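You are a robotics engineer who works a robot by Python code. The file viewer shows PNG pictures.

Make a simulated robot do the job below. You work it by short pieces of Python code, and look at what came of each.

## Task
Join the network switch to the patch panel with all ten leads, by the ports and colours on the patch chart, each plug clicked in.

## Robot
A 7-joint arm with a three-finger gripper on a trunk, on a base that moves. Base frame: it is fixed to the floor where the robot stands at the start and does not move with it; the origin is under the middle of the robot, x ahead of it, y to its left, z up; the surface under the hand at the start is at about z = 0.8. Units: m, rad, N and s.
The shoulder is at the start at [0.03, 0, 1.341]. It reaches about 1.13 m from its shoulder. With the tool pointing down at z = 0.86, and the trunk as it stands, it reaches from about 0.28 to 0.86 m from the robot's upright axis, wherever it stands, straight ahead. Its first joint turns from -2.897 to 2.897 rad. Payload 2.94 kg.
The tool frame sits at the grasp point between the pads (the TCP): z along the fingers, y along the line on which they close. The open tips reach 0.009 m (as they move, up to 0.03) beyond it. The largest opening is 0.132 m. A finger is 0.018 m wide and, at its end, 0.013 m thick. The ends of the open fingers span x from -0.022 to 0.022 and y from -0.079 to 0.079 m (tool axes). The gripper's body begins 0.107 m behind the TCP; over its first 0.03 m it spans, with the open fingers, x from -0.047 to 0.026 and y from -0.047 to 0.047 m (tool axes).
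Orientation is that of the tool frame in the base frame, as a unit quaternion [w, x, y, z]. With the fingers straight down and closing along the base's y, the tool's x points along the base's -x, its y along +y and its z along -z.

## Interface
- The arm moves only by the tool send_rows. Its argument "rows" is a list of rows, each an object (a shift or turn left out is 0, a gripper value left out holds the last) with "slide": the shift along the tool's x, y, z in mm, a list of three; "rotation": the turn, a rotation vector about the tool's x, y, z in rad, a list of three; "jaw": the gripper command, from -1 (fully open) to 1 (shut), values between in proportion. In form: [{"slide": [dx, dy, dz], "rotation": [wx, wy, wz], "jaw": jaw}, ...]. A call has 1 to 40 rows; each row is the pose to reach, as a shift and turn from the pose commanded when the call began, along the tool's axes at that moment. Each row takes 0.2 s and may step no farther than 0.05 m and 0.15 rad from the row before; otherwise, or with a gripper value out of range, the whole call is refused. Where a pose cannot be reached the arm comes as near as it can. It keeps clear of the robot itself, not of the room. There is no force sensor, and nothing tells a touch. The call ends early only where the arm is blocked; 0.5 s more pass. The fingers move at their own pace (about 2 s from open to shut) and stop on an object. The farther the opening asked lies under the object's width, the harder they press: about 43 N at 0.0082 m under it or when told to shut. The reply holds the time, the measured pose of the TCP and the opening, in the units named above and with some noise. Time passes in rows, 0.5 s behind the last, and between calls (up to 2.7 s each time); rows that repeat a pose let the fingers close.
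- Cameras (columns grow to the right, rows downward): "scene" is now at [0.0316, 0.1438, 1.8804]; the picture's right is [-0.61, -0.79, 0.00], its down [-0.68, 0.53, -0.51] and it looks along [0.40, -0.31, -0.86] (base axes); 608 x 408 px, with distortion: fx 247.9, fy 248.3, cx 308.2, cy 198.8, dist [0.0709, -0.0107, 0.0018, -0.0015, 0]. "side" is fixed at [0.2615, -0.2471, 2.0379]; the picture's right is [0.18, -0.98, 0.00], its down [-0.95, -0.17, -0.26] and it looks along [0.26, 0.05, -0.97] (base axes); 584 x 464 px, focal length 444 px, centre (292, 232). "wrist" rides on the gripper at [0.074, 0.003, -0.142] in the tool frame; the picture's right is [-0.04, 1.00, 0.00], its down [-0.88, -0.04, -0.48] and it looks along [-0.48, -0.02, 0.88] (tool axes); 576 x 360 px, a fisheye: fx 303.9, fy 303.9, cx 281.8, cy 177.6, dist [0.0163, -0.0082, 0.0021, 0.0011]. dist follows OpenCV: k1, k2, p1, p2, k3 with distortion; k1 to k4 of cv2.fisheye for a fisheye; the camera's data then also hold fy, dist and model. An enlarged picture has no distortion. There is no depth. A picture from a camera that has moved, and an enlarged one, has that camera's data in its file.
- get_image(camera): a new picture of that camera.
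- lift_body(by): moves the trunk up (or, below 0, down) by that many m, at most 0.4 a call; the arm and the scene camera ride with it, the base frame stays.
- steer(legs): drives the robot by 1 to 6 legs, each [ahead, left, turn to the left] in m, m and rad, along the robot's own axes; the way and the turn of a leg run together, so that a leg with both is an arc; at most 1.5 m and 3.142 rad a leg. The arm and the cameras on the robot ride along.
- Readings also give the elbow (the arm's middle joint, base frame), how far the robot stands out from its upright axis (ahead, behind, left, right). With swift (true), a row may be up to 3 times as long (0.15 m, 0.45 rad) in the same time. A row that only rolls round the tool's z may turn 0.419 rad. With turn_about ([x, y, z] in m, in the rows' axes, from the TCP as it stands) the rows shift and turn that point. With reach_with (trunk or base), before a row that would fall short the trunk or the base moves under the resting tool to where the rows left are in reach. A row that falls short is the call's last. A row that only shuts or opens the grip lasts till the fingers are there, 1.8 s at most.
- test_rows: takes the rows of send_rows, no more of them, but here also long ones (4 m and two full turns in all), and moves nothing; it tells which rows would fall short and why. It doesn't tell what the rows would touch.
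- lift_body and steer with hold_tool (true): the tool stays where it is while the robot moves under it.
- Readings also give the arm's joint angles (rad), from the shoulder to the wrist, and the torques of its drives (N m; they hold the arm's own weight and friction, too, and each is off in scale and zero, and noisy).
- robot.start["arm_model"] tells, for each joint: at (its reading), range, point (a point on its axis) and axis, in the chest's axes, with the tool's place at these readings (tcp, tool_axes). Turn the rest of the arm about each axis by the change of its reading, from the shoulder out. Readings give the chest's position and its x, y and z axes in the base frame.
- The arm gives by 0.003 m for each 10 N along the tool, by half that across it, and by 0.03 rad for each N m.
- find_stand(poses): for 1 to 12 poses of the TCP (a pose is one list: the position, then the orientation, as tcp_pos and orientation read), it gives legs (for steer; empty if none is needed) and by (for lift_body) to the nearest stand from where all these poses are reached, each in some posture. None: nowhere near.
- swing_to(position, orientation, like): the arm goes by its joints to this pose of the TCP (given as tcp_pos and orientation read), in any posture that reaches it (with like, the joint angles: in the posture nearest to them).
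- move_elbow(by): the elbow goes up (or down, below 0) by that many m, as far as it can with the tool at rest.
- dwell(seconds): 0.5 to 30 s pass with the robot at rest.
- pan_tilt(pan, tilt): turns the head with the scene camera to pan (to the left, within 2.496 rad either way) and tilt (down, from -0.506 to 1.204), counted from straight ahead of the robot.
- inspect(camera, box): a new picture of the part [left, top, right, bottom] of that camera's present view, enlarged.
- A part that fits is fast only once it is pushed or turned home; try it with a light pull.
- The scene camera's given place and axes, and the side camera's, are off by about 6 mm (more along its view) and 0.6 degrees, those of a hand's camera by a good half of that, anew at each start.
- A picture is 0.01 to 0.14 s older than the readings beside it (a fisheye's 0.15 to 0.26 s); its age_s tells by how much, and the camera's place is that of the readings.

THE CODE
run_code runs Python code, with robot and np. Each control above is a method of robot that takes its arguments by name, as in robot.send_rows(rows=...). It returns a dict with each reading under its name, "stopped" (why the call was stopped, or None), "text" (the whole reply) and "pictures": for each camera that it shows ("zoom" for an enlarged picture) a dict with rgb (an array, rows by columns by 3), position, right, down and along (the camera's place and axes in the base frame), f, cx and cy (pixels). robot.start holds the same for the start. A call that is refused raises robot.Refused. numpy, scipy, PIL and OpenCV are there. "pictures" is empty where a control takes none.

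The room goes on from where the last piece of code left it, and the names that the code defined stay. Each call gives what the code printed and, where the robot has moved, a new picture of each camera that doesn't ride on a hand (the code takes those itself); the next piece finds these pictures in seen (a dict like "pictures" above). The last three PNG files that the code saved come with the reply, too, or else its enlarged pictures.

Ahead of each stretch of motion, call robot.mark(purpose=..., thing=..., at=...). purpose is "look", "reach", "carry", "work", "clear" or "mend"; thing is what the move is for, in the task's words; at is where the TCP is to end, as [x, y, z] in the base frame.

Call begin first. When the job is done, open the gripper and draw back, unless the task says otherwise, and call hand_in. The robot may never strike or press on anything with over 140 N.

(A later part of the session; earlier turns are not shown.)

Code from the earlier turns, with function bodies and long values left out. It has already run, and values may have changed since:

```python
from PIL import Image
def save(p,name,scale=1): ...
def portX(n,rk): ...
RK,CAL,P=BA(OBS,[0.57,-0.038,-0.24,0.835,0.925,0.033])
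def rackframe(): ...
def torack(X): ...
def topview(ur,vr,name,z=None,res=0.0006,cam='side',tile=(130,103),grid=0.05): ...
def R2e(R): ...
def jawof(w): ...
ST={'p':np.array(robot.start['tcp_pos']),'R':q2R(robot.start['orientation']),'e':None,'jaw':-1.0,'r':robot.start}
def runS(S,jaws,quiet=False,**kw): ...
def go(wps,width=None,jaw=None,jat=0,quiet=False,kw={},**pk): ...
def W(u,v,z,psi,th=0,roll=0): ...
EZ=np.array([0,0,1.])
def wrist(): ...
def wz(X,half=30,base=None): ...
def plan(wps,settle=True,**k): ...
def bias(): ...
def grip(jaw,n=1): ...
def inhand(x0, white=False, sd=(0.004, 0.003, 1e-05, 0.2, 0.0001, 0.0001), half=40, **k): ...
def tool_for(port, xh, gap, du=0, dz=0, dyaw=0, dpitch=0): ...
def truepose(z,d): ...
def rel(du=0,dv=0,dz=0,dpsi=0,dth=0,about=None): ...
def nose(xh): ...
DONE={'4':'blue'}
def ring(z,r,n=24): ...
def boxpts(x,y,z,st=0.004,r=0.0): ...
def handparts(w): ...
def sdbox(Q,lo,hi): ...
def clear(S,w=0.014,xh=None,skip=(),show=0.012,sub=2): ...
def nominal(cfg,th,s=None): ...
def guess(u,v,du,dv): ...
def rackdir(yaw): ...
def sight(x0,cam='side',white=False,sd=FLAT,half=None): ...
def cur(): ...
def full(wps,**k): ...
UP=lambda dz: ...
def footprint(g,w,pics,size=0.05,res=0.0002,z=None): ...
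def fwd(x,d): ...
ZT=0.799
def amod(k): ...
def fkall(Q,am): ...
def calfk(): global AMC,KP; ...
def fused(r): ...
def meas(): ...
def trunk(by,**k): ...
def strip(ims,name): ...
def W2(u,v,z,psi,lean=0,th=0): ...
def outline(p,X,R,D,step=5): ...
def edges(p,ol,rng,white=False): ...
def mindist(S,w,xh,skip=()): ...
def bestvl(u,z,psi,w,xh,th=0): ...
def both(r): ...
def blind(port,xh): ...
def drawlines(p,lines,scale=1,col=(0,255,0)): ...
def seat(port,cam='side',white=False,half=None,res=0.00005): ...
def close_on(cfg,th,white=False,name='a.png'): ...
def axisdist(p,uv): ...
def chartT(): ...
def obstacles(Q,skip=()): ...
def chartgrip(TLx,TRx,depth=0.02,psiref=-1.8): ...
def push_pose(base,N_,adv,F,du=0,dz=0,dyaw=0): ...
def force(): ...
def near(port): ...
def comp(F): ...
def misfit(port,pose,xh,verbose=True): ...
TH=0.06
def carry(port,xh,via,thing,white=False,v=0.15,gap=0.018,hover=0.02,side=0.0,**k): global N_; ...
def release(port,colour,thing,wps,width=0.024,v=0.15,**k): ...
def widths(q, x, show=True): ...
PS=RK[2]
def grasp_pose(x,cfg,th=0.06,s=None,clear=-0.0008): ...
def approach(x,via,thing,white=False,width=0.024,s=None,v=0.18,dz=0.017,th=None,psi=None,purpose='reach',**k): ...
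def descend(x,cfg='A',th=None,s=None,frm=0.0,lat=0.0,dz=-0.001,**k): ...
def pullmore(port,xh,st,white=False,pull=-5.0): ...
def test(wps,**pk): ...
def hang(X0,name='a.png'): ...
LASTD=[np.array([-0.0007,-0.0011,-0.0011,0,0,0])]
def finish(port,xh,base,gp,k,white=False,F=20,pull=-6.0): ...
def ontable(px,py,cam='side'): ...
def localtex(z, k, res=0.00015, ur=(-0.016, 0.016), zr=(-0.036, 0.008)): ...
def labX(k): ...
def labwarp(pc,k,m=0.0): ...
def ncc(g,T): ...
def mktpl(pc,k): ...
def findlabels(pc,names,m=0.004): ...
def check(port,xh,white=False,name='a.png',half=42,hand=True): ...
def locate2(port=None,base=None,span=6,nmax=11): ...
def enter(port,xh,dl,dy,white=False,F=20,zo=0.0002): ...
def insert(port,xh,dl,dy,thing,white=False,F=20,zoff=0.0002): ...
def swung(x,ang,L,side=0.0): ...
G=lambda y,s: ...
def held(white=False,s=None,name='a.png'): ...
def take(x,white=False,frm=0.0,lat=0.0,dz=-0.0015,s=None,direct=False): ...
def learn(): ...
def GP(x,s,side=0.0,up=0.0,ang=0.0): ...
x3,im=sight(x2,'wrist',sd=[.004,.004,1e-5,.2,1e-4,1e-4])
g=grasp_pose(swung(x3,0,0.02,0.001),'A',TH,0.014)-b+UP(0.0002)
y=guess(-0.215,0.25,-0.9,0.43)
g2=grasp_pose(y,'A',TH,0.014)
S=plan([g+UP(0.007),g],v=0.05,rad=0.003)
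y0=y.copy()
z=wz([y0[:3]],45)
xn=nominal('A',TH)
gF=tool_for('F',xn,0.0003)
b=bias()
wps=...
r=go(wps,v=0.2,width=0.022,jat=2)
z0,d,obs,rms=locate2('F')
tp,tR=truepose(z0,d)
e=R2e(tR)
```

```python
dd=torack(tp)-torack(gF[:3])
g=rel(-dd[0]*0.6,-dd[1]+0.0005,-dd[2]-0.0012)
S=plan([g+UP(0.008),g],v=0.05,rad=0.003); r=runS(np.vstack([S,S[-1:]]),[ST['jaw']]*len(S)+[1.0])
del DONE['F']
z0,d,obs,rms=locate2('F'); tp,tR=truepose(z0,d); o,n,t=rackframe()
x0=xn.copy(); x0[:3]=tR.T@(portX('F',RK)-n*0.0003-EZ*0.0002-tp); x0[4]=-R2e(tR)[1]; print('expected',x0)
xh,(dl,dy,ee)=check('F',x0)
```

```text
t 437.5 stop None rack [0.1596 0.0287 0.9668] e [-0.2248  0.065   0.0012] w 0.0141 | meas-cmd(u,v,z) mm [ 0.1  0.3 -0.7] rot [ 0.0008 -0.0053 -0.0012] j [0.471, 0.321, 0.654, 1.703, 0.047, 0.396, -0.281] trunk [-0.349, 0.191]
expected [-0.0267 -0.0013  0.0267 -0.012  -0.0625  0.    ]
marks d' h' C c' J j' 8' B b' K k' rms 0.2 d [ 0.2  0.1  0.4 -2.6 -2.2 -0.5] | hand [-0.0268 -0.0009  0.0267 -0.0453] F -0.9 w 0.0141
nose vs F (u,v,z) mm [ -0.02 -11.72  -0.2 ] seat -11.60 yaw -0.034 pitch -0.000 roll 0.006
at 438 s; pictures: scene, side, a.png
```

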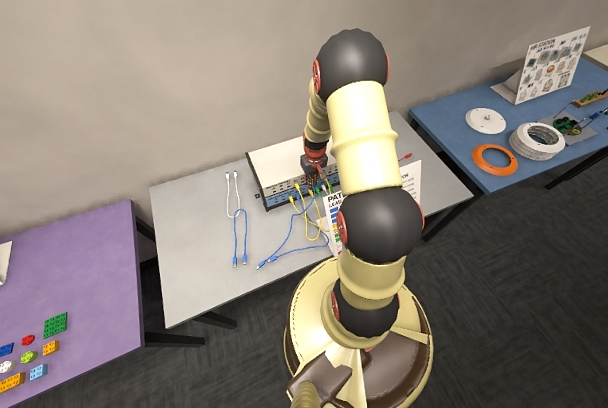

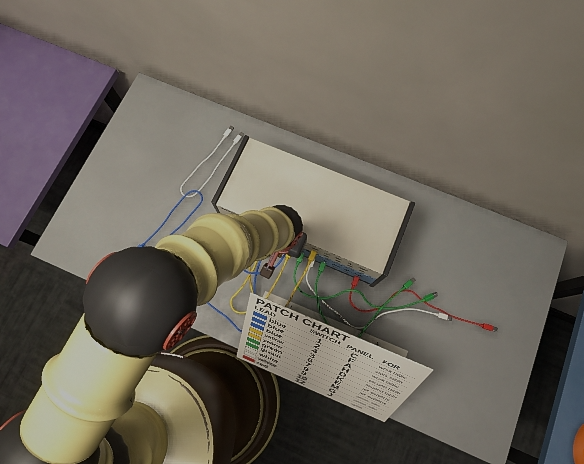

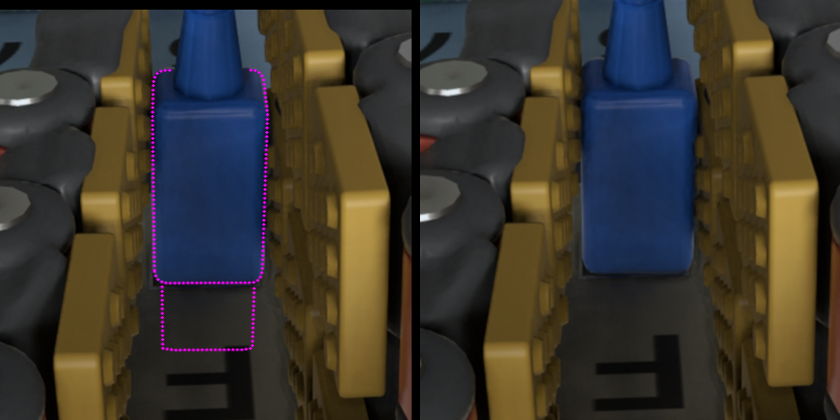

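```python
PSIREF=PS; g2=tool_for('2',xh,0.018)
robot.mark(purpose='mend',thing='blue lead',at=[float(v) for v in rel(0,0.025,0)[:3]])
go([rel(0,0.025,0)],v=0.03)
xh,(dl,dy,ee)=check('F',xh)
xp,e,q=inhand(xh,sd=(.004,.003,.001,.2,.2,1e-4),rngs=(2,1.5,1,.7,.5)); print(xp,e)
```

```text
t 439.3 stop None rack [0.1593 0.0534 0.9688] e [-0.2241  0.0651  0.0029] w 0.0141 | meas-cmd(u,v,z) mm [-0.3  0.1  1.3] rot [ 0.0024 -0.0058 -0.0005] j [0.483, 0.276, 0.675, 1.761, 0.058, 0.363, -0.305] trunk [-0.349, 0.191]
marks f' h' C c' J j' 8' B b' K k' rms 0.3 d [ 0.2  0.1  1.7 -2.6 -1.7 -0.2] | hand [-0.0268 -0.0009  0.0267 -0.0447] F 0.2 w 0.0141
nose vs F (u,v,z) mm [-0.43 12.29  0.76] seat 11.84 yaw -0.032 pitch -0.000 roll 0.007
[-0.0262 -0.0009  0.0256 -0.0445 -0.0557 -0.    ] 0.33791290944596897
at 439 s; pictures: scene, side, a.png
```

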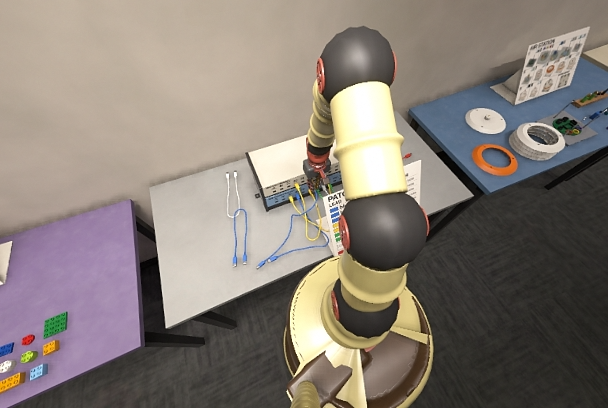

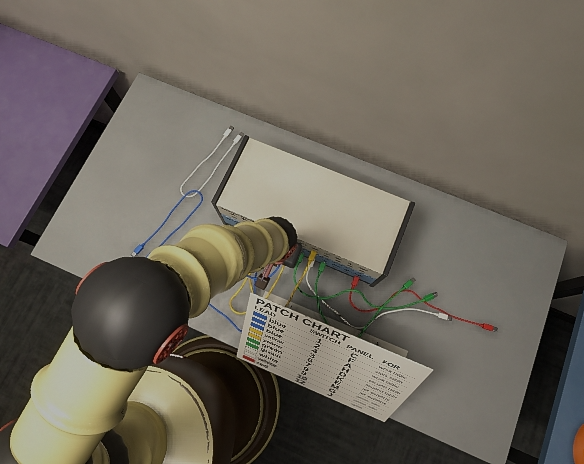

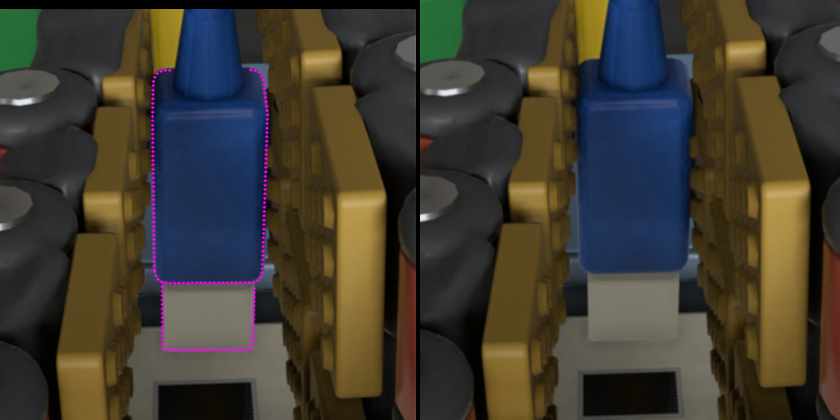

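```python
PSIREF=PS; g2=tool_for('2',xh,0.018)
wps=[W(0.145,0.062,1.04,-0.4,0.06),W(0.04,0.115,1.19,-1.1,0.06),W(-0.07,0.16,1.335,-1.7,0.06),W(-0.2,0.075,1.34,-2.05,0.06),W(-0.275,0.01,1.315,-2.13,0.06)]
c=clear(full(wps)[1:],xh=xh,show=0.03); assert test(wps)
robot.mark(purpose='mend',thing='blue lead',at=[float(v) for v in g2[:3]])
r=go(wps,v=0.15,rad=0.06,ramp=1.0)
via=[W(-0.27,0.012,1.275,-2.13,0.06),W(-0.185,0.045,1.18,-2.13,0.06),W(-0.10,0.075,1.06,-2.05,0.06),W(-0.035,0.09,0.96,-1.75,0.06),W(0.012,0.075,0.92,PS-0.7,0.06)]
c=clear(full(via+[g2+UP(0.02),g2],rad=0.02)[2:],xh=xh,show=0.03); assert test(via+[g2+UP(0.02),g2])
xh,(dl,dy,ee)=carry('2',xh,via,'blue lead',v=0.13,hover=0.018,side=-0.002)
xp,e,q=inhand(xh,sd=(.004,.003,.002,.2,.2,1e-4),rngs=(2,1.5,1,.7,.5)); print(xp,e)
```

```text
clear: plug-rack 13.6@0.00
every row is in reach
t 446.2 stop None rack [-0.2748  0.0092  1.3155] e [-2.1265  0.0564  0.0028] w 0.0141 | meas-cmd(u,v,z) mm [ 0.2 -0.8  0.5] rot [ 0.0016 -0.0043  0.0035] j [-0.318, 0.293, 0.244, 1.335, -0.038, 1.307, 2.463] trunk [-0.349, 0.191]
clear: plug-rack 6.0@0.92, finger-plugs 7.9@0.96, box-rack 10.5@1.00, plug-plugs 18.4@0.92, finger-rack 23.0@0.92, body-rack 25.7@1.00
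every row is in reach
clear: plug-rack 6.0@1.00, finger-plugs 7.9@1.00, box-rack 10.3@1.00
t 455.0 stop None rack [0.0315 0.0457 0.8799] e [-0.194   0.0668 -0.0057] w 0.0141 | meas-cmd(u,v,z) mm [-0.7 -1.2 -0.8] rot [-0.0036 -0.0037 -0.0031] j [0.213, 0.487, 0.646, 1.752, -0.017, 0.185, 0.005] trunk [-0.349, 0.191]
marks 2' 4' 5 6' F f' 7' G 8' rms 0.5 d [-0.7  0.4 -1.1 -2.7 -2.6 -0.4] | hand [-0.0268 -0.0009  0.0267 -0.0423] F -0.0 w 0.0141
nose vs 2 (u,v,z) mm [-0.47  5.74 -0.41] seat 5.98 yaw 0.000 pitch 0.002 roll -0.000
[-0.0261 -0.0009  0.0253 -0.0414 -0.0449 -0.    ] 0.2785700361707049
at 455 s; pictures: scene, side, w.png, a.png
```

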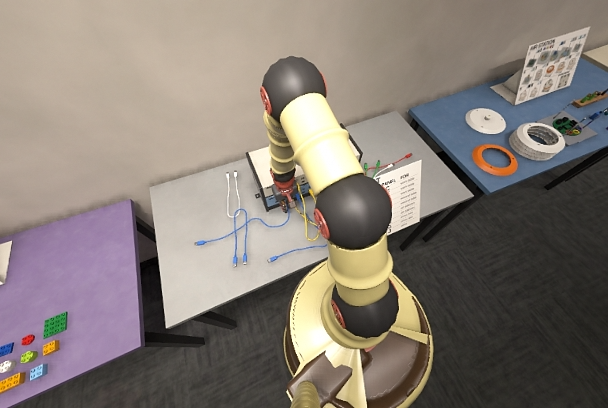

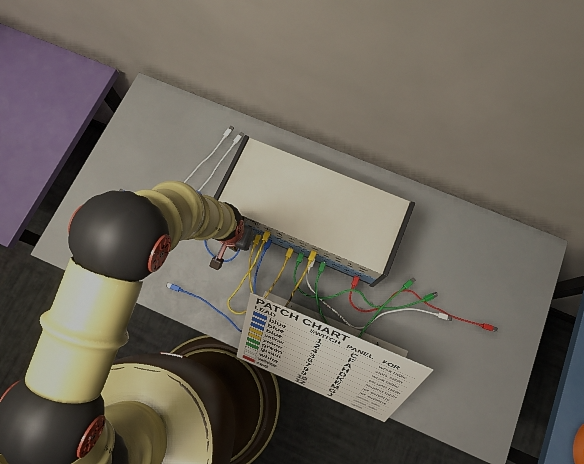

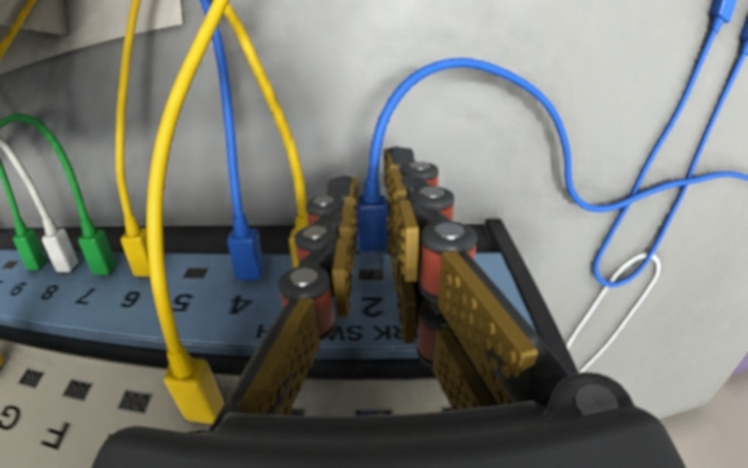

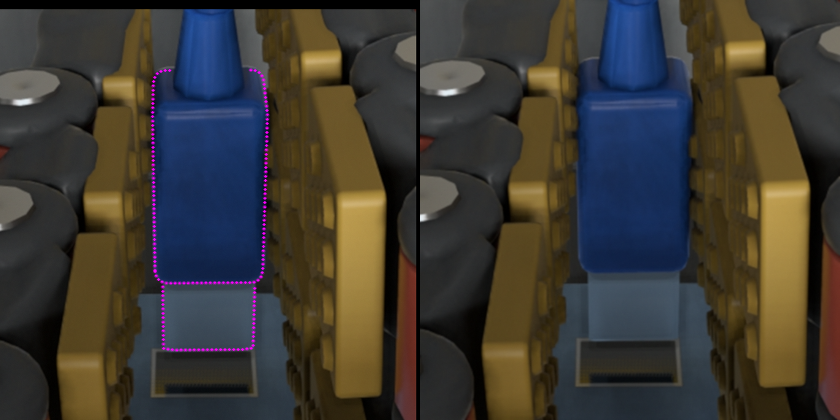

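```python
ok,xh,st=insert('2',xh,dl,dy,'blue lead',zoff=0.0001)
_=topview((-0.42,0.05),(-0.12,0.22),'t.png',res=0.0005,cam='scene',tile=(100,68))
```

```text
marks 4' 5 6' F f' 7' G 8' rms 0.3 d [ 1.5 -0.6 -1.2 -1.  -2.7 -0.4] | hand [-0.0268 -0.0008  0.0267 -0.0416] F 0.1 w 0.0141
nose vs 2 (u,v,z) mm [-1.55  3.96  0.42] seat 3.71 yaw 0.001 pitch 0.001 roll -0.000
marks 2' 4' 5 E 6' F f' 7' G 8' rms 0.4 d [ 1.4 -0.6 -0.6 -2.8 -2.2 -0.7] | hand [-0.0268 -0.0008  0.0267 -0.0413] F 0.1 w 0.0141
nose vs 2 (u,v,z) mm [-0.2   1.3  -0.29] seat 1.48 yaw 0.001 pitch 0.001 roll -0.001
marks 2' 4' 5 E 6' F f' 7' G 8' rms 0.3 d [ 0.1 -0.  -1.4 -3.5 -0.1 -2.2] | hand [-0.0268 -0.0008  0.0267 -0.0405] F 3.0 w 0.0141
nose vs 2 (u,v,z) mm [ 0.18 -2.97  0.24] seat -3.11 yaw 0.003 pitch -0.002 roll -0.001
marks 4' 5 E 6' F f' 7' 8' rms 0.3 d [ 0.1 -0.4 -0.1  1.3 -3.7 -1.5] | hand [-0.0267 -0.0009  0.0267 -0.0431] F 18.5 w 0.0141
nose vs 2 (u,v,z) mm [  0.19 -12.16  -0.21] seat -12.04 yaw 0.000 pitch 0.003 roll 0.003
marks 4' 5 E 6' F f' 7' 8' rms 0.3 d [ 0.1 -0.4  0.1  3.1 -2.6 -0.9] | hand [-0.0267 -0.0009  0.0267 -0.0432] F -2.2 w 0.0141
nose vs 2 (u,v,z) mm [  0.2  -12.07  -0.44] seat -11.80 yaw -0.001 pitch -0.003 roll 0.004
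HELD pull -5.6
at 460 s; pictures: scene, side, a.png, b.png, t.png
```

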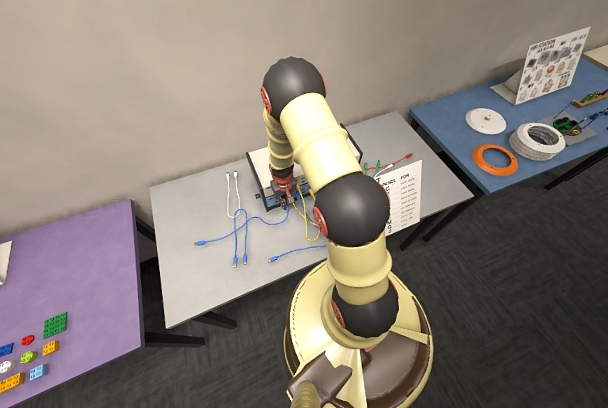

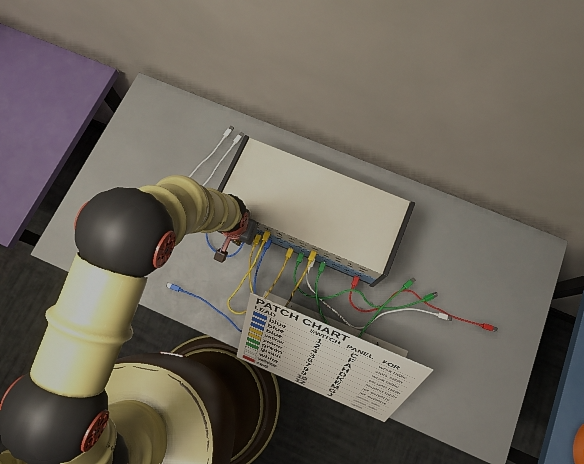

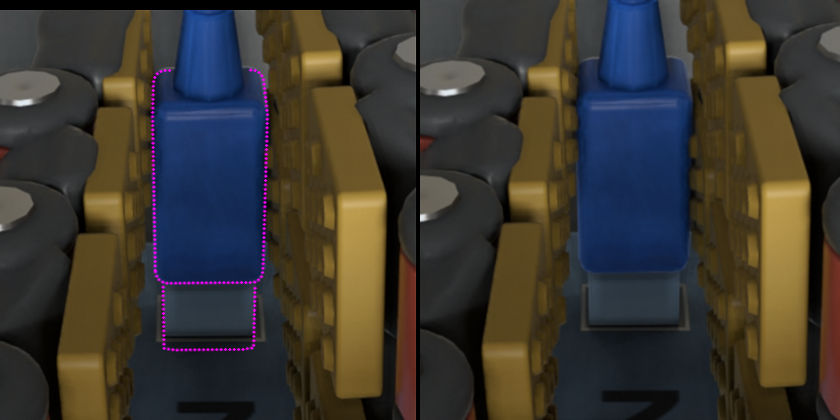

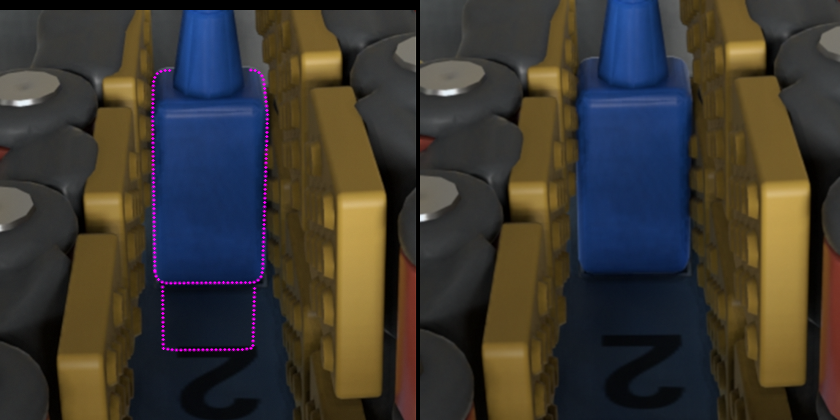

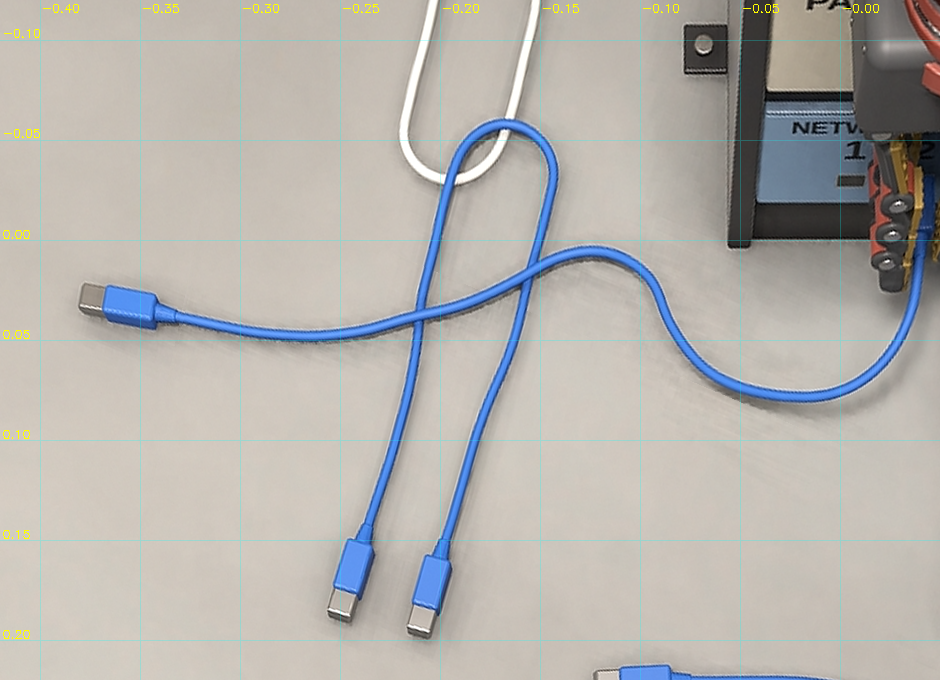

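```python
xa,ia=sight(guess(-0.367,0.031,-0.99,-0.13),'scene'); strip([ia],'b.png')
assert np.linalg.norm(torack(xa[:3])[:2]-[-0.367,0.031])<0.005
g=grasp_pose(xa,'A',TH)
via=[W(-0.10,0.065,0.97,0.45,0.06),W(-0.29,0.04,0.93,1.1,0.06)]
assert test([rel(0,0.002,0.018),W(0.028,0.04,0.95,PS,0.06)]+via+[g+UP(0.05),g])
r=release('2','blue','blue lead',[W(0.028,0.04,0.95,PS+0.03,0.06)],width=0.025)
x=approach(xa,via,'blue lead',psi=1.2,width=0.025,v=0.2)
Image.fromarray(seat('2','side')).save('c.png')
```

```text
scene plug [-0.3677  0.0306  0.8047] dir [-0.9831 -0.1833] ang [ 1.1509  0.     -0.    ] rms 0.29
every row is in reach
clear: finger-plugs 0.0@0.00, finger-rack 9.2@0.00
t 461.0 stop None rack [0.0334 0.033  0.8816] e [-0.1947  0.0541 -0.0018] w 0.0197 | meas-cmd(u,v,z) mm [-0.9  1.5 -0. ] rot [ 0.0012  0.0009 -0.0013] j [0.22, 0.51, 0.628, 1.716, 0.0, 0.229, -0.017] trunk [-0.349, 0.191]
t 462.7 stop None rack [0.0271 0.0399 0.9502] e [-0.2024  0.0593 -0.0024] w 0.0242 | meas-cmd(u,v,z) mm [-0.9 -0.1  0.2] rot [-0.0022  0.0011  0.0031] j [0.206, 0.365, 0.592, 1.806, -0.003, 0.314, 0.007] trunk [-0.349, 0.191]
clear: 
t 467.2 stop None rack [-0.3395  0.0344  0.8468] e [ 1.1498  0.0596 -0.0007] w 0.0242 | meas-cmd(u,v,z) mm [ 0.8 -1.2  0.2] rot [-0.0006 -0.0005 -0.0012] j [-0.393, 0.775, 0.527, 1.346, 0.096, 0.445, -0.836] trunk [-0.349, 0.191]
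wrist plug [-0.3652  0.0305  0.8047] dir [-0.9817 -0.1902] ang [ 1.1438 -0.      0.    ] rms 0.29
2 side plug front (u,v) mm [-0.03  0.26] rms 0.18
at 467 s; pictures: scene, side, b.png, a.png, c.png
```

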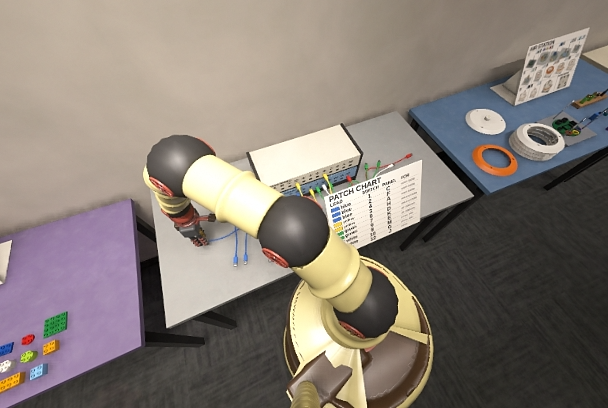

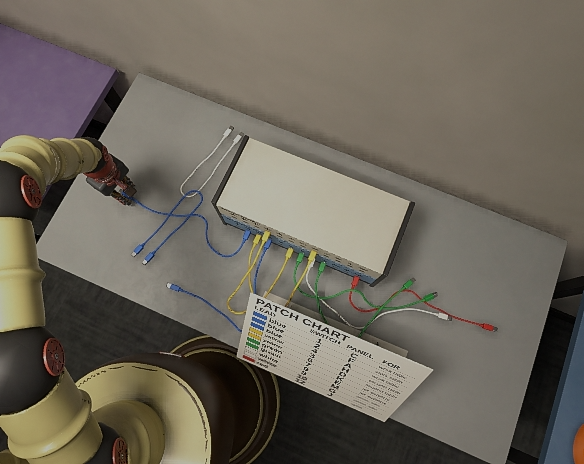

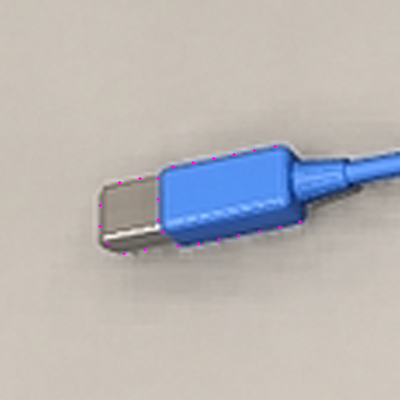

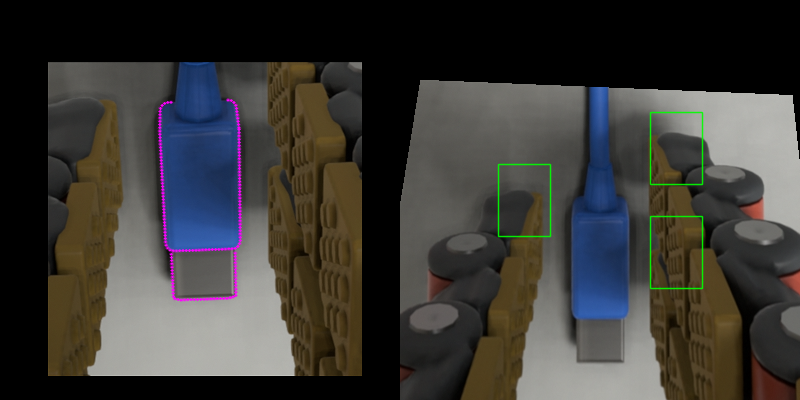

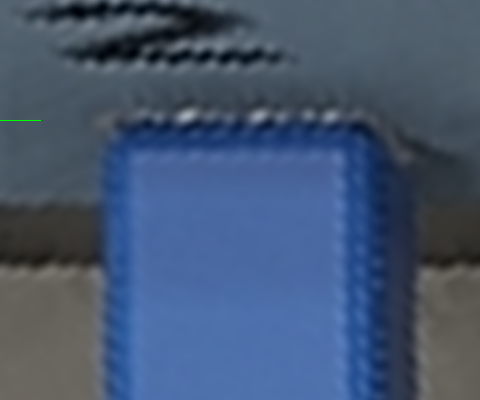

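```python
xh=take(x); assert xh[2]<0.0287 and ST['r']['grip_width']>0.012
via=[rel(0.002,0,0.025),W(-0.29,0.06,0.97,0.9,0.06),W(-0.14,0.125,1.1,0.3,0.06),W(0.03,0.125,1.15,PS,0.06),W(0.135,0.08,1.09,PS-0.1,0.06),W(0.157,0.056,1.01,PS,0.06)]
PSIREF=PS; g=tool_for('F',xh,0.018); assert test(via+[g])
xh,(dl,dy,ee)=carry('F',xh,via,'blue lead',v=0.16,hover=0.012)
xp,e,q=inhand(xh,sd=(.004,.003,.002,.2,.2,1e-4),rngs=(2,1.5,1,.7,.5)); print(xp,e)
```

```text
t 469.3 stop None rack [-0.3405  0.0354  0.8293] e [1.1405 0.057  0.0006] w 0.0139 | meas-cmd(u,v,z) mm [-1.1 -1.4  1.2] rot [-0.0028  0.0015 -0.004 ] j [-0.394, 0.808, 0.532, 1.326, 0.096, 0.428, -0.827] trunk [-0.349, 0.191]
in hand [-0.0263 -0.0006  0.0272 -0.0284 -0.0585  0.    ] rms 0.25 z by readings 0.0271 z-free 0.0264 w 0.0139 tq [-0.28, -23.59, -28.78, -8.71]
every row is in reach
clear: plug-rack 6.0@1.00
t 475.9 stop None rack [0.1605 0.0475 0.9646] e [-0.2099  0.0596  0.0013] w 0.0139 | meas-cmd(u,v,z) mm [-0.2  1.  -1.1] rot [ 0.0027 -0.0017 -0.0027] j [0.483, 0.318, 0.63, 1.768, 0.049, 0.365, -0.311] trunk [-0.349, 0.191]
marks h' C c' J j' 8' B b' K k' rms 0.2 d [-1.8  1.9 -0.3 -2.1 -1.9  0.5] | hand [-0.0263 -0.0006  0.0272 -0.026 ] F 0.2 w 0.0139
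nose vs F (u,v,z) mm [ 1.71  6.53 -1.56] seat 7.47 yaw 0.001 pitch -0.001 roll 0.004
[-0.0268 -0.0006  0.0263 -0.0277  0.1317  0.    ] 0.3505064405743471
at 476 s; pictures: scene, side, w.png, a.png
```

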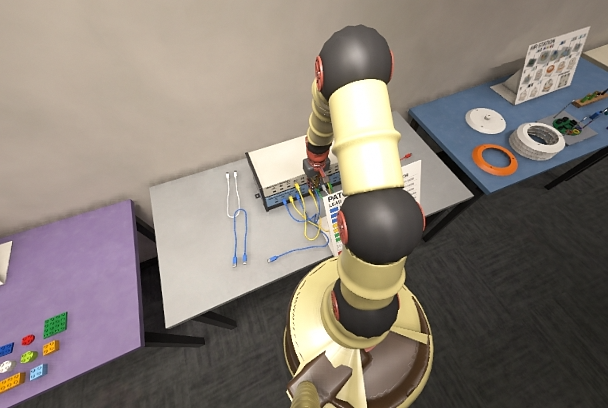

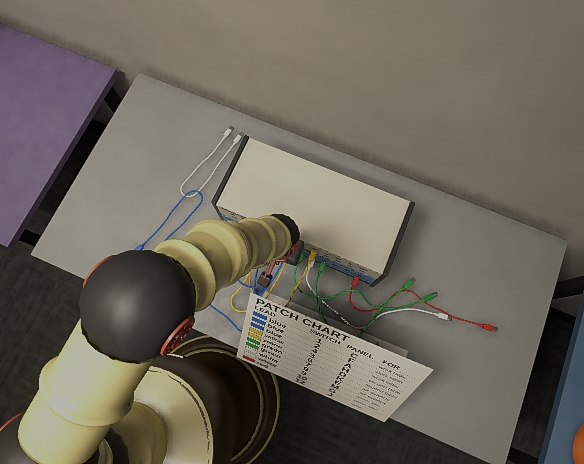

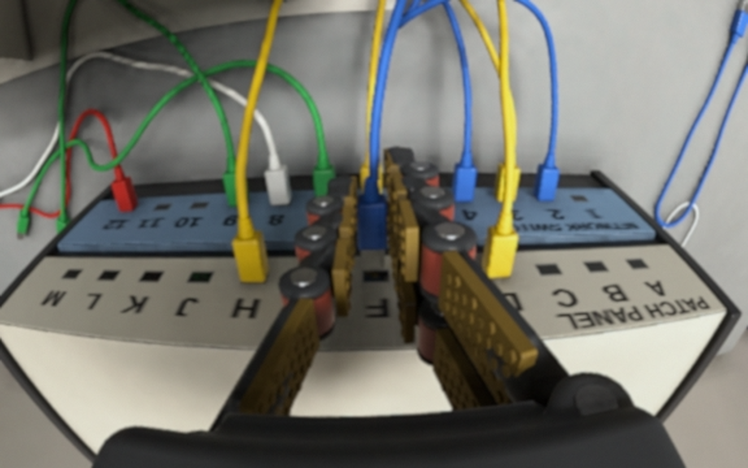

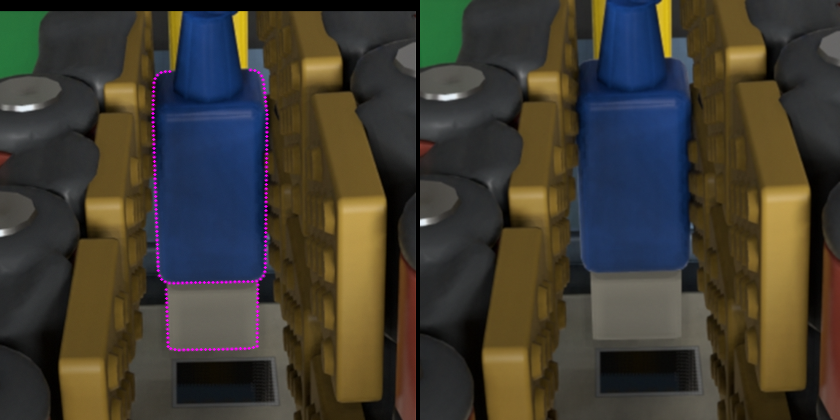

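```python
ok,xh,st=insert('F',xh,dl,dy,'blue lead',zoff=0.0002)
```

```text
marks h' C c' J j' 8' B b' K k' rms 0.2 d [-0.4 -0.4 -0.3 -1.7 -2.2  0.6] | hand [-0.0264 -0.0006  0.0272 -0.0265] F -0.2 w 0.0139
nose vs F (u,v,z) mm [-0.54  3.44 -0.65] seat 3.83 yaw 0.001 pitch -0.001 roll 0.005
marks h' C c' J j' 8' B b' K k' rms 0.2 d [-0.1 -0.8  0.4 -3.6 -2.5  0.6] | hand [-0.0263 -0.0005  0.0272 -0.0263] F -0.1 w 0.0139
nose vs F (u,v,z) mm [-0.26  0.69  0.07] seat 0.65 yaw 0.001 pitch -0.001 roll 0.004
marks f' h' C c' J j' 8' B b' K k' rms 0.3 d [ 0.9  0.   0.2 -1.9 -0.8 -0.2] | hand [-0.0264 -0.0007  0.0272 -0.0316] F 2.5 w 0.0139
nose vs F (u,v,z) mm [-0.01 -4.28  0.84] seat -4.79 yaw -0.006 pitch -0.001 roll 0.003
marks d' h' C c' J j' 8' B b' K k' rms 0.2 d [-0.3  0.3 -0.6 -1.8 -3.4  0. ] | hand [-0.0264 -0.0007  0.0272 -0.0353] F 18.8 w 0.0139
nose vs F (u,v,z) mm [  0.09 -11.47   0.64] seat -11.86 yaw -0.012 pitch 0.000 roll 0.006
marks d' h' C c' J j' 8' B b' K k' rms 0.2 d [-0.  -0.4  0.1 -1.1 -1.9  0.8] | hand [-0.0264 -0.0007  0.0272 -0.0357] F -2.3 w 0.0139
nose vs F (u,v,z) mm [  0.07 -11.47   0.62] seat -11.84 yaw -0.008 pitch -0.009 roll 0.003
HELD pull -6.0
at 482 s; pictures: scene, side, a.png, b.png
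```

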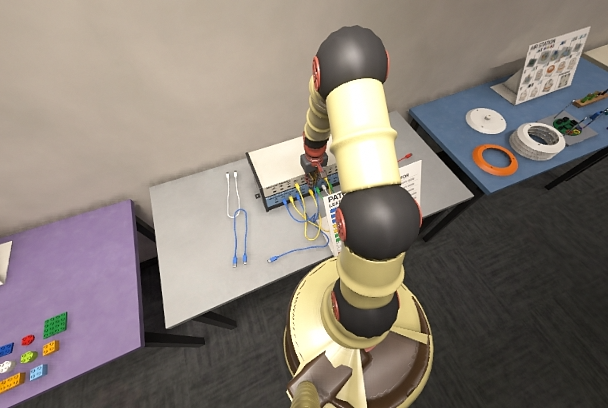

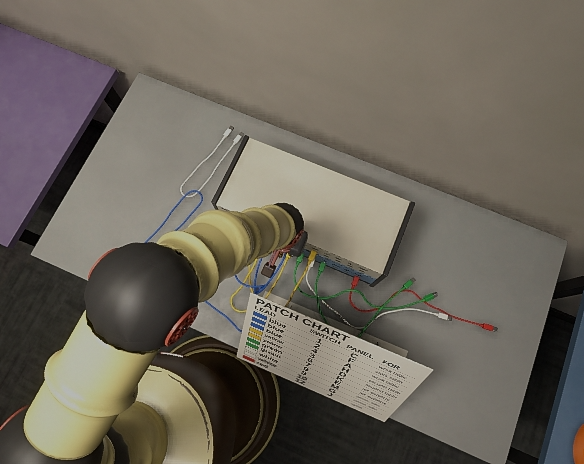

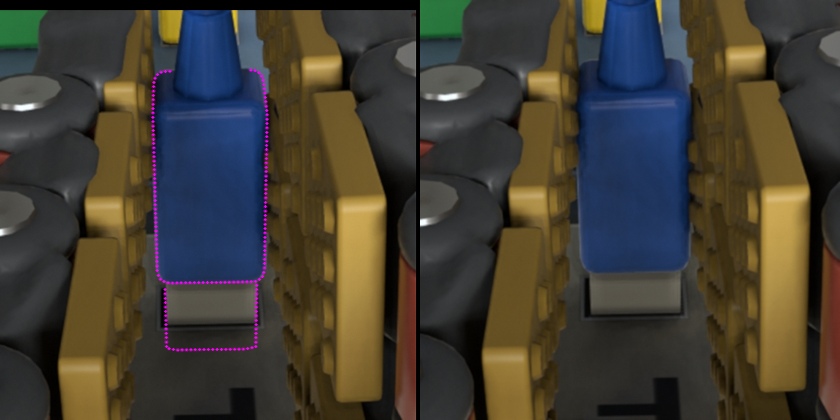

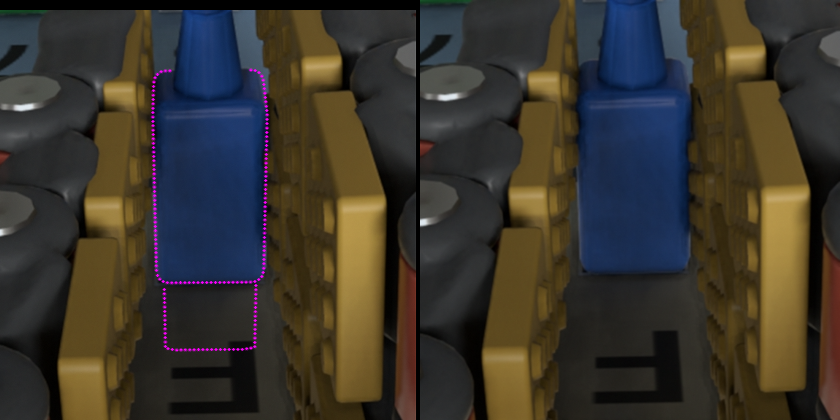

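```python
xa,ia=sight(guess(-0.2075,0.183,-0.24,0.97),'scene'); strip([ia],'b.png')
assert np.linalg.norm(torack(xa[:3])[:2]-[-0.2075,0.183])<0.005
g=grasp_pose(xa,'A',TH); g[3]=xa[3]%(2*np.pi); print(g[3])
via=[W(0.02,0.08,1.04,0.7,0.06),W(-0.15,0.14,0.96,2.1,0.06)]
assert test([rel(0,0.002,0.018),W(0.157,0.04,1.03,PS+0.05,0.06)]+via+[g+UP(0.05),g])
r=release('F','blue','blue lead',[W(0.157,0.04,1.03,PS+0.05,0.06)],width=0.024)
x=approach(xa,via,'blue lead',psi=2.66,width=0.024,v=0.2)
Image.fromarray(seat('F','side')).save('c.png')
```

```text
scene plug [-0.2083  0.1847  0.8047] dir [-0.2672  0.9636] ang [2.6356 0.     0.    ] rms 0.44
2.6356017270055583
every row is in reach
clear: finger-rack 9.4@0.00
t 482.5 stop None rack [0.1594 0.0306 0.968 ] e [-0.2077  0.0497  0.0008] w 0.0199 | meas-cmd(u,v,z) mm [-1.3 -1.1 -0.5] rot [0.0026 0.0004 0.0022] j [0.473, 0.344, 0.611, 1.728, 0.037, 0.407, -0.29] trunk [-0.349, 0.191]
t 484.2 stop None rack [0.1554 0.0396 1.0299] e [-0.1874  0.0624  0.0054] w 0.0237 | meas-cmd(u,v,z) mm [-1.6 -0.4 -0.1] rot [ 0.0049 -0.0034 -0.0019] j [0.475, 0.223, 0.572, 1.794, 0.051, 0.49, -0.323] trunk [-0.349, 0.191]
clear: 
t 490.1 stop None rack [-0.2012  0.1588  0.8484] e [2.6357 0.0605 0.    ] w 0.0237 | meas-cmd(u,v,z) mm [-1.7 -0.3  1.5] rot [0.0002 0.0005 0.0001] j [-0.305, 0.44, 0.843, 1.62, 0.168, 0.278, -2.485] trunk [-0.349, 0.191]
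wrist plug [-0.2063  0.1843  0.8047] dir [-0.2743  0.9617] ang [ 2.6282 -0.      0.    ] rms 0.19
F side plug front (u,v) mm [-0.62  0.06] rms 0.29
at 490 s; pictures: scene, side, b.png, a.png, c.png
```

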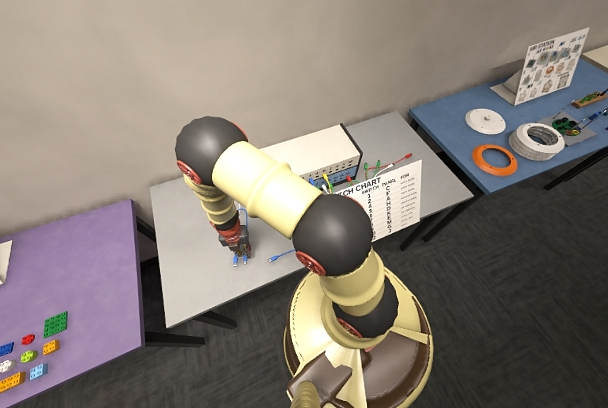

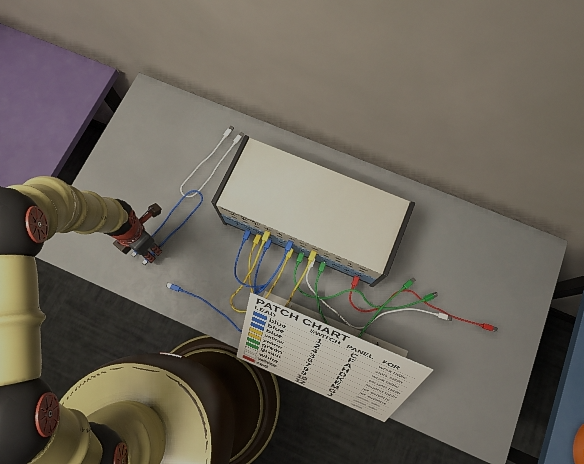

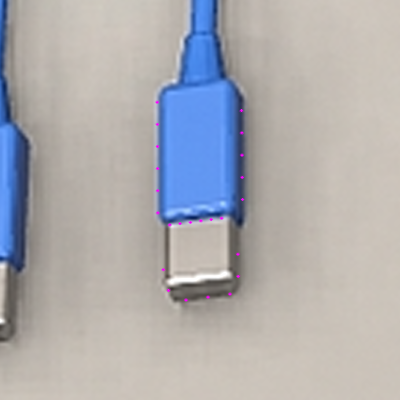

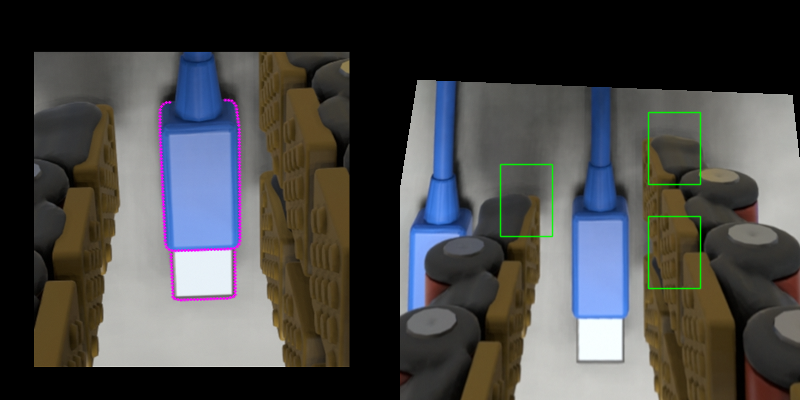

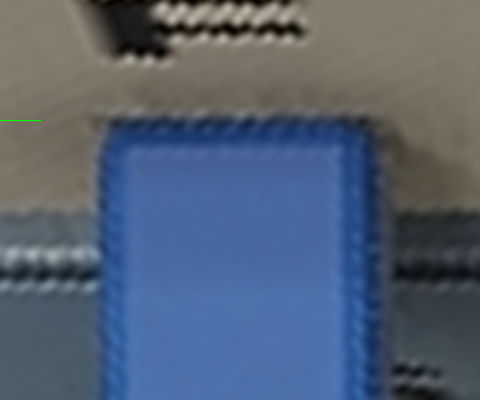

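```python
xh=take(x); assert xh[2]<0.0287 and ST['r']['grip_width']>0.012
PSIREF=PS; g1=tool_for('1',xh,0.018)
wps=[rel(0,0,0.025),W(-0.205,0.125,1.0,2.0,0.06),W(-0.22,0.115,1.2,0.7,0.06),W(-0.24,0.105,1.33,-0.5,0.06),W(-0.265,0.05,1.335,-1.5,0.06),W(-0.275,0.01,1.315,-2.13,0.06)]
assert test(wps)
robot.mark(purpose='carry',thing='blue lead',at=[float(v) for v in g1[:3]])
r=go(wps,v=0.15,rad=0.06,ramp=0.9)
via=[W(-0.272,0.012,1.275,-2.13,0.06),W(-0.195,0.043,1.18,-2.13,0.06),W(-0.12,0.072,1.06,-2.05,0.06),W(-0.062,0.088,0.96,-1.75,0.06),W(-0.02,0.075,0.92,PS-0.7,0.06)]
assert test(via+[g1+UP(0.02),g1])
xh,(dl,dy,ee)=carry('1',xh,via,'blue lead',v=0.13,hover=0.018,side=-0.002)
```

```text
t 492.6 stop None rack [-0.1965  0.1568  0.8285] e [2.6241 0.055  0.0085] w 0.0139 | meas-cmd(u,v,z) mm [ 0.7 -1.8  1.8] rot [-0.0098  0.0001 -0.0041] j [-0.304, 0.529, 0.775, 1.646, 0.154, 0.234, -2.463] trunk [-0.349, 0.191]
in hand [-0.0277 -0.0005  0.0272 -0.0206 -0.0575  0.    ] rms 0.21 z by readings 0.0263 z-free 0.0263 w 0.0139 tq [-1.62, -17.11, -22.48, -5.48]
(rows beyond half a turn left out)
every row is in reach
t 502.8 stop None rack [-0.2752  0.0095  1.3151] e [-2.1304  0.0589  0.004 ] w 0.0139 | meas-cmd(u,v,z) mm [-0.2 -0.5  0.1] rot [-0.0012 -0.0039 -0.0004] j [-0.318, 0.305, 0.216, 1.353, -0.04, 1.304, 2.466] trunk [-0.349, 0.191]
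every row is in reach
clear: plug-rack 6.0@1.00, finger-plugs 8.0@1.00, box-rack 11.0@1.00
t 510.7 stop None rack [0.0005 0.0466 0.8817] e [-0.219   0.0543 -0.002 ] w 0.0139 | meas-cmd(u,v,z) mm [ 0.3 -0.9  0.1] rot [-0.0001  0.0033 -0.004 ] j [0.15, 0.506, 0.614, 1.761, -0.021, 0.202, 0.098] trunk [-0.349, 0.191]
marks 1' 3' 4' 5 5' E e' 7' rms 0.1 d [-0.4  0.4 -0.5 -1.3 -2.  -0.7] | hand [-0.0277 -0.0006  0.0272 -0.0257] F -0.0 w 0.0139
nose vs 1 (u,v,z) mm [0.81 5.52 0.14] seat 5.44 yaw -0.009 pitch -0.004 roll 0.001
at 511 s; pictures: scene, side, w.png, a.png
```

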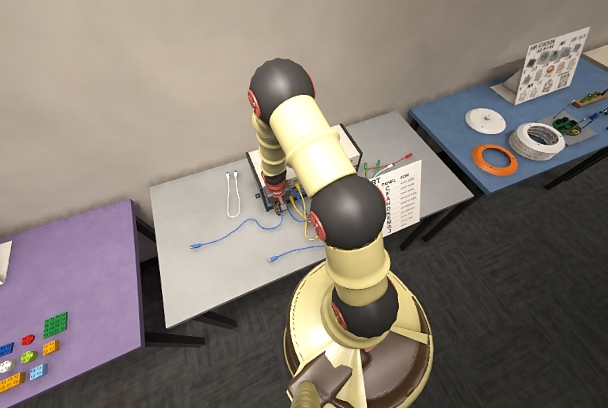

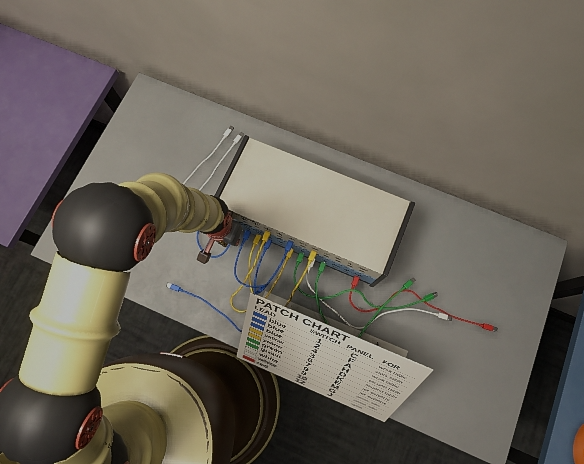

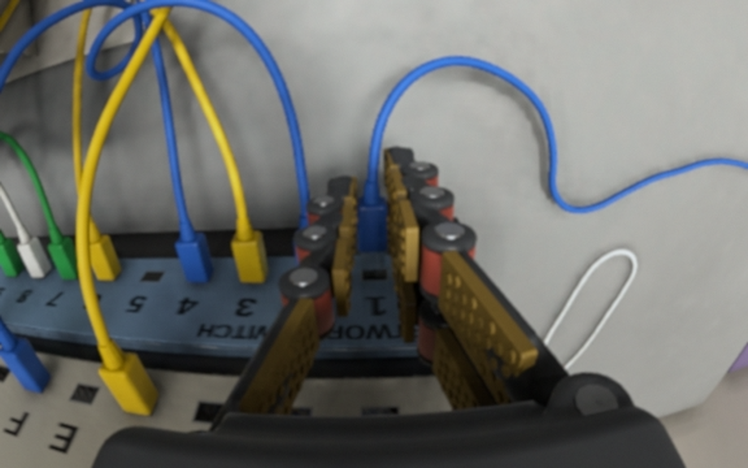

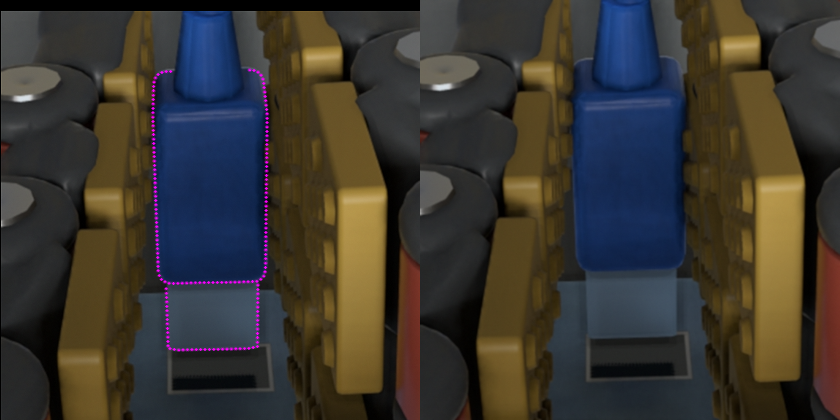

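```python
def insert(port,xh,dl,dy,thing,white=False,F=20,zoff=0.0002):
    zo=zoff; N_=nose(xh)
    robot.mark(purpose='work',thing=thing,at=[float(v) for v in rel(-dl[0],-dl[1]-0.0117,-dl[2])[:3]])
    for it in range(3):
        if it and abs(dl[0])<0.0009 and abs(dl[2]-zo)<0.0009 and abs(dy)<0.02: break
        cu=dl[0]+(0.4*np.clip(LASTD[0][0],-0.002,0.002) if it==0 else 0)
        go([rel(-cu*0.8,-(dl[1]-(0.0024 if it==0 else 0.0016)),(zo-dl[2])*0.9,-dy,about=N_)],v=0.03,quiet=True)
        xh,(dl,dy,ee)=check(port,xh,white,name='a.png')
    return enter(port,xh,dl,dy,white,F,zo)
ok,xh,st=insert('1',xh,dl,dy,'blue lead',zoff=0.0002)
_=topview((-0.46,0.05),(-0.12,0.22),'t.png',res=0.0005,cam='scene',tile=(100,68))
```

```text
marks 1' 3' 4' 5 5' E e' 7' rms 0.2 d [-0.9  0.1 -0.2 -1.2 -4.   0.7] | hand [-0.0277 -0.0006  0.0272 -0.0252] F -0.1 w 0.0139
nose vs 1 (u,v,z) mm [-0.06  3.35 -0.15] seat 3.44 yaw 0.001 pitch -0.006 roll 0.001
marks 3' C 4' 5 5' E e' 7' rms 0.2 d [-0.2 -2.3 -0.6  1.3 -5.8  1.7] | hand [-0.0277 -0.0006  0.0272 -0.0263] F 4.1 w 0.0139
nose vs 1 (u,v,z) mm [-0.18 -3.    1.03] seat -3.62 yaw 0.003 pitch -0.000 roll 0.003
marks 3' C 4' 5 5' E e' 7' rms 0.2 d [ -2.3   0.6  -0.8  -3.9 -11.5  -3. ] | hand [-0.0278 -0.0008  0.0272 -0.038 ] F 18.6 w 0.0139
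nose vs 1 (u,v,z) mm [ -0.04 -11.9    0.08] seat -11.95 yaw -0.011 pitch -0.001 roll 0.006
marks 3' C 4' 5 5' E e' 7' rms 0.3 d [-0.5  0.5 -0.1  1.3 -2.2 -2.7] | hand [-0.0278 -0.0008  0.0272 -0.0387] F -2.6 w 0.0139
nose vs 1 (u,v,z) mm [ -0.11 -11.74  -0.28] seat -11.57 yaw -0.011 pitch -0.007 roll 0.002
HELD pull -5.7
at 515 s; pictures: scene, side, a.png, b.png, t.png
```

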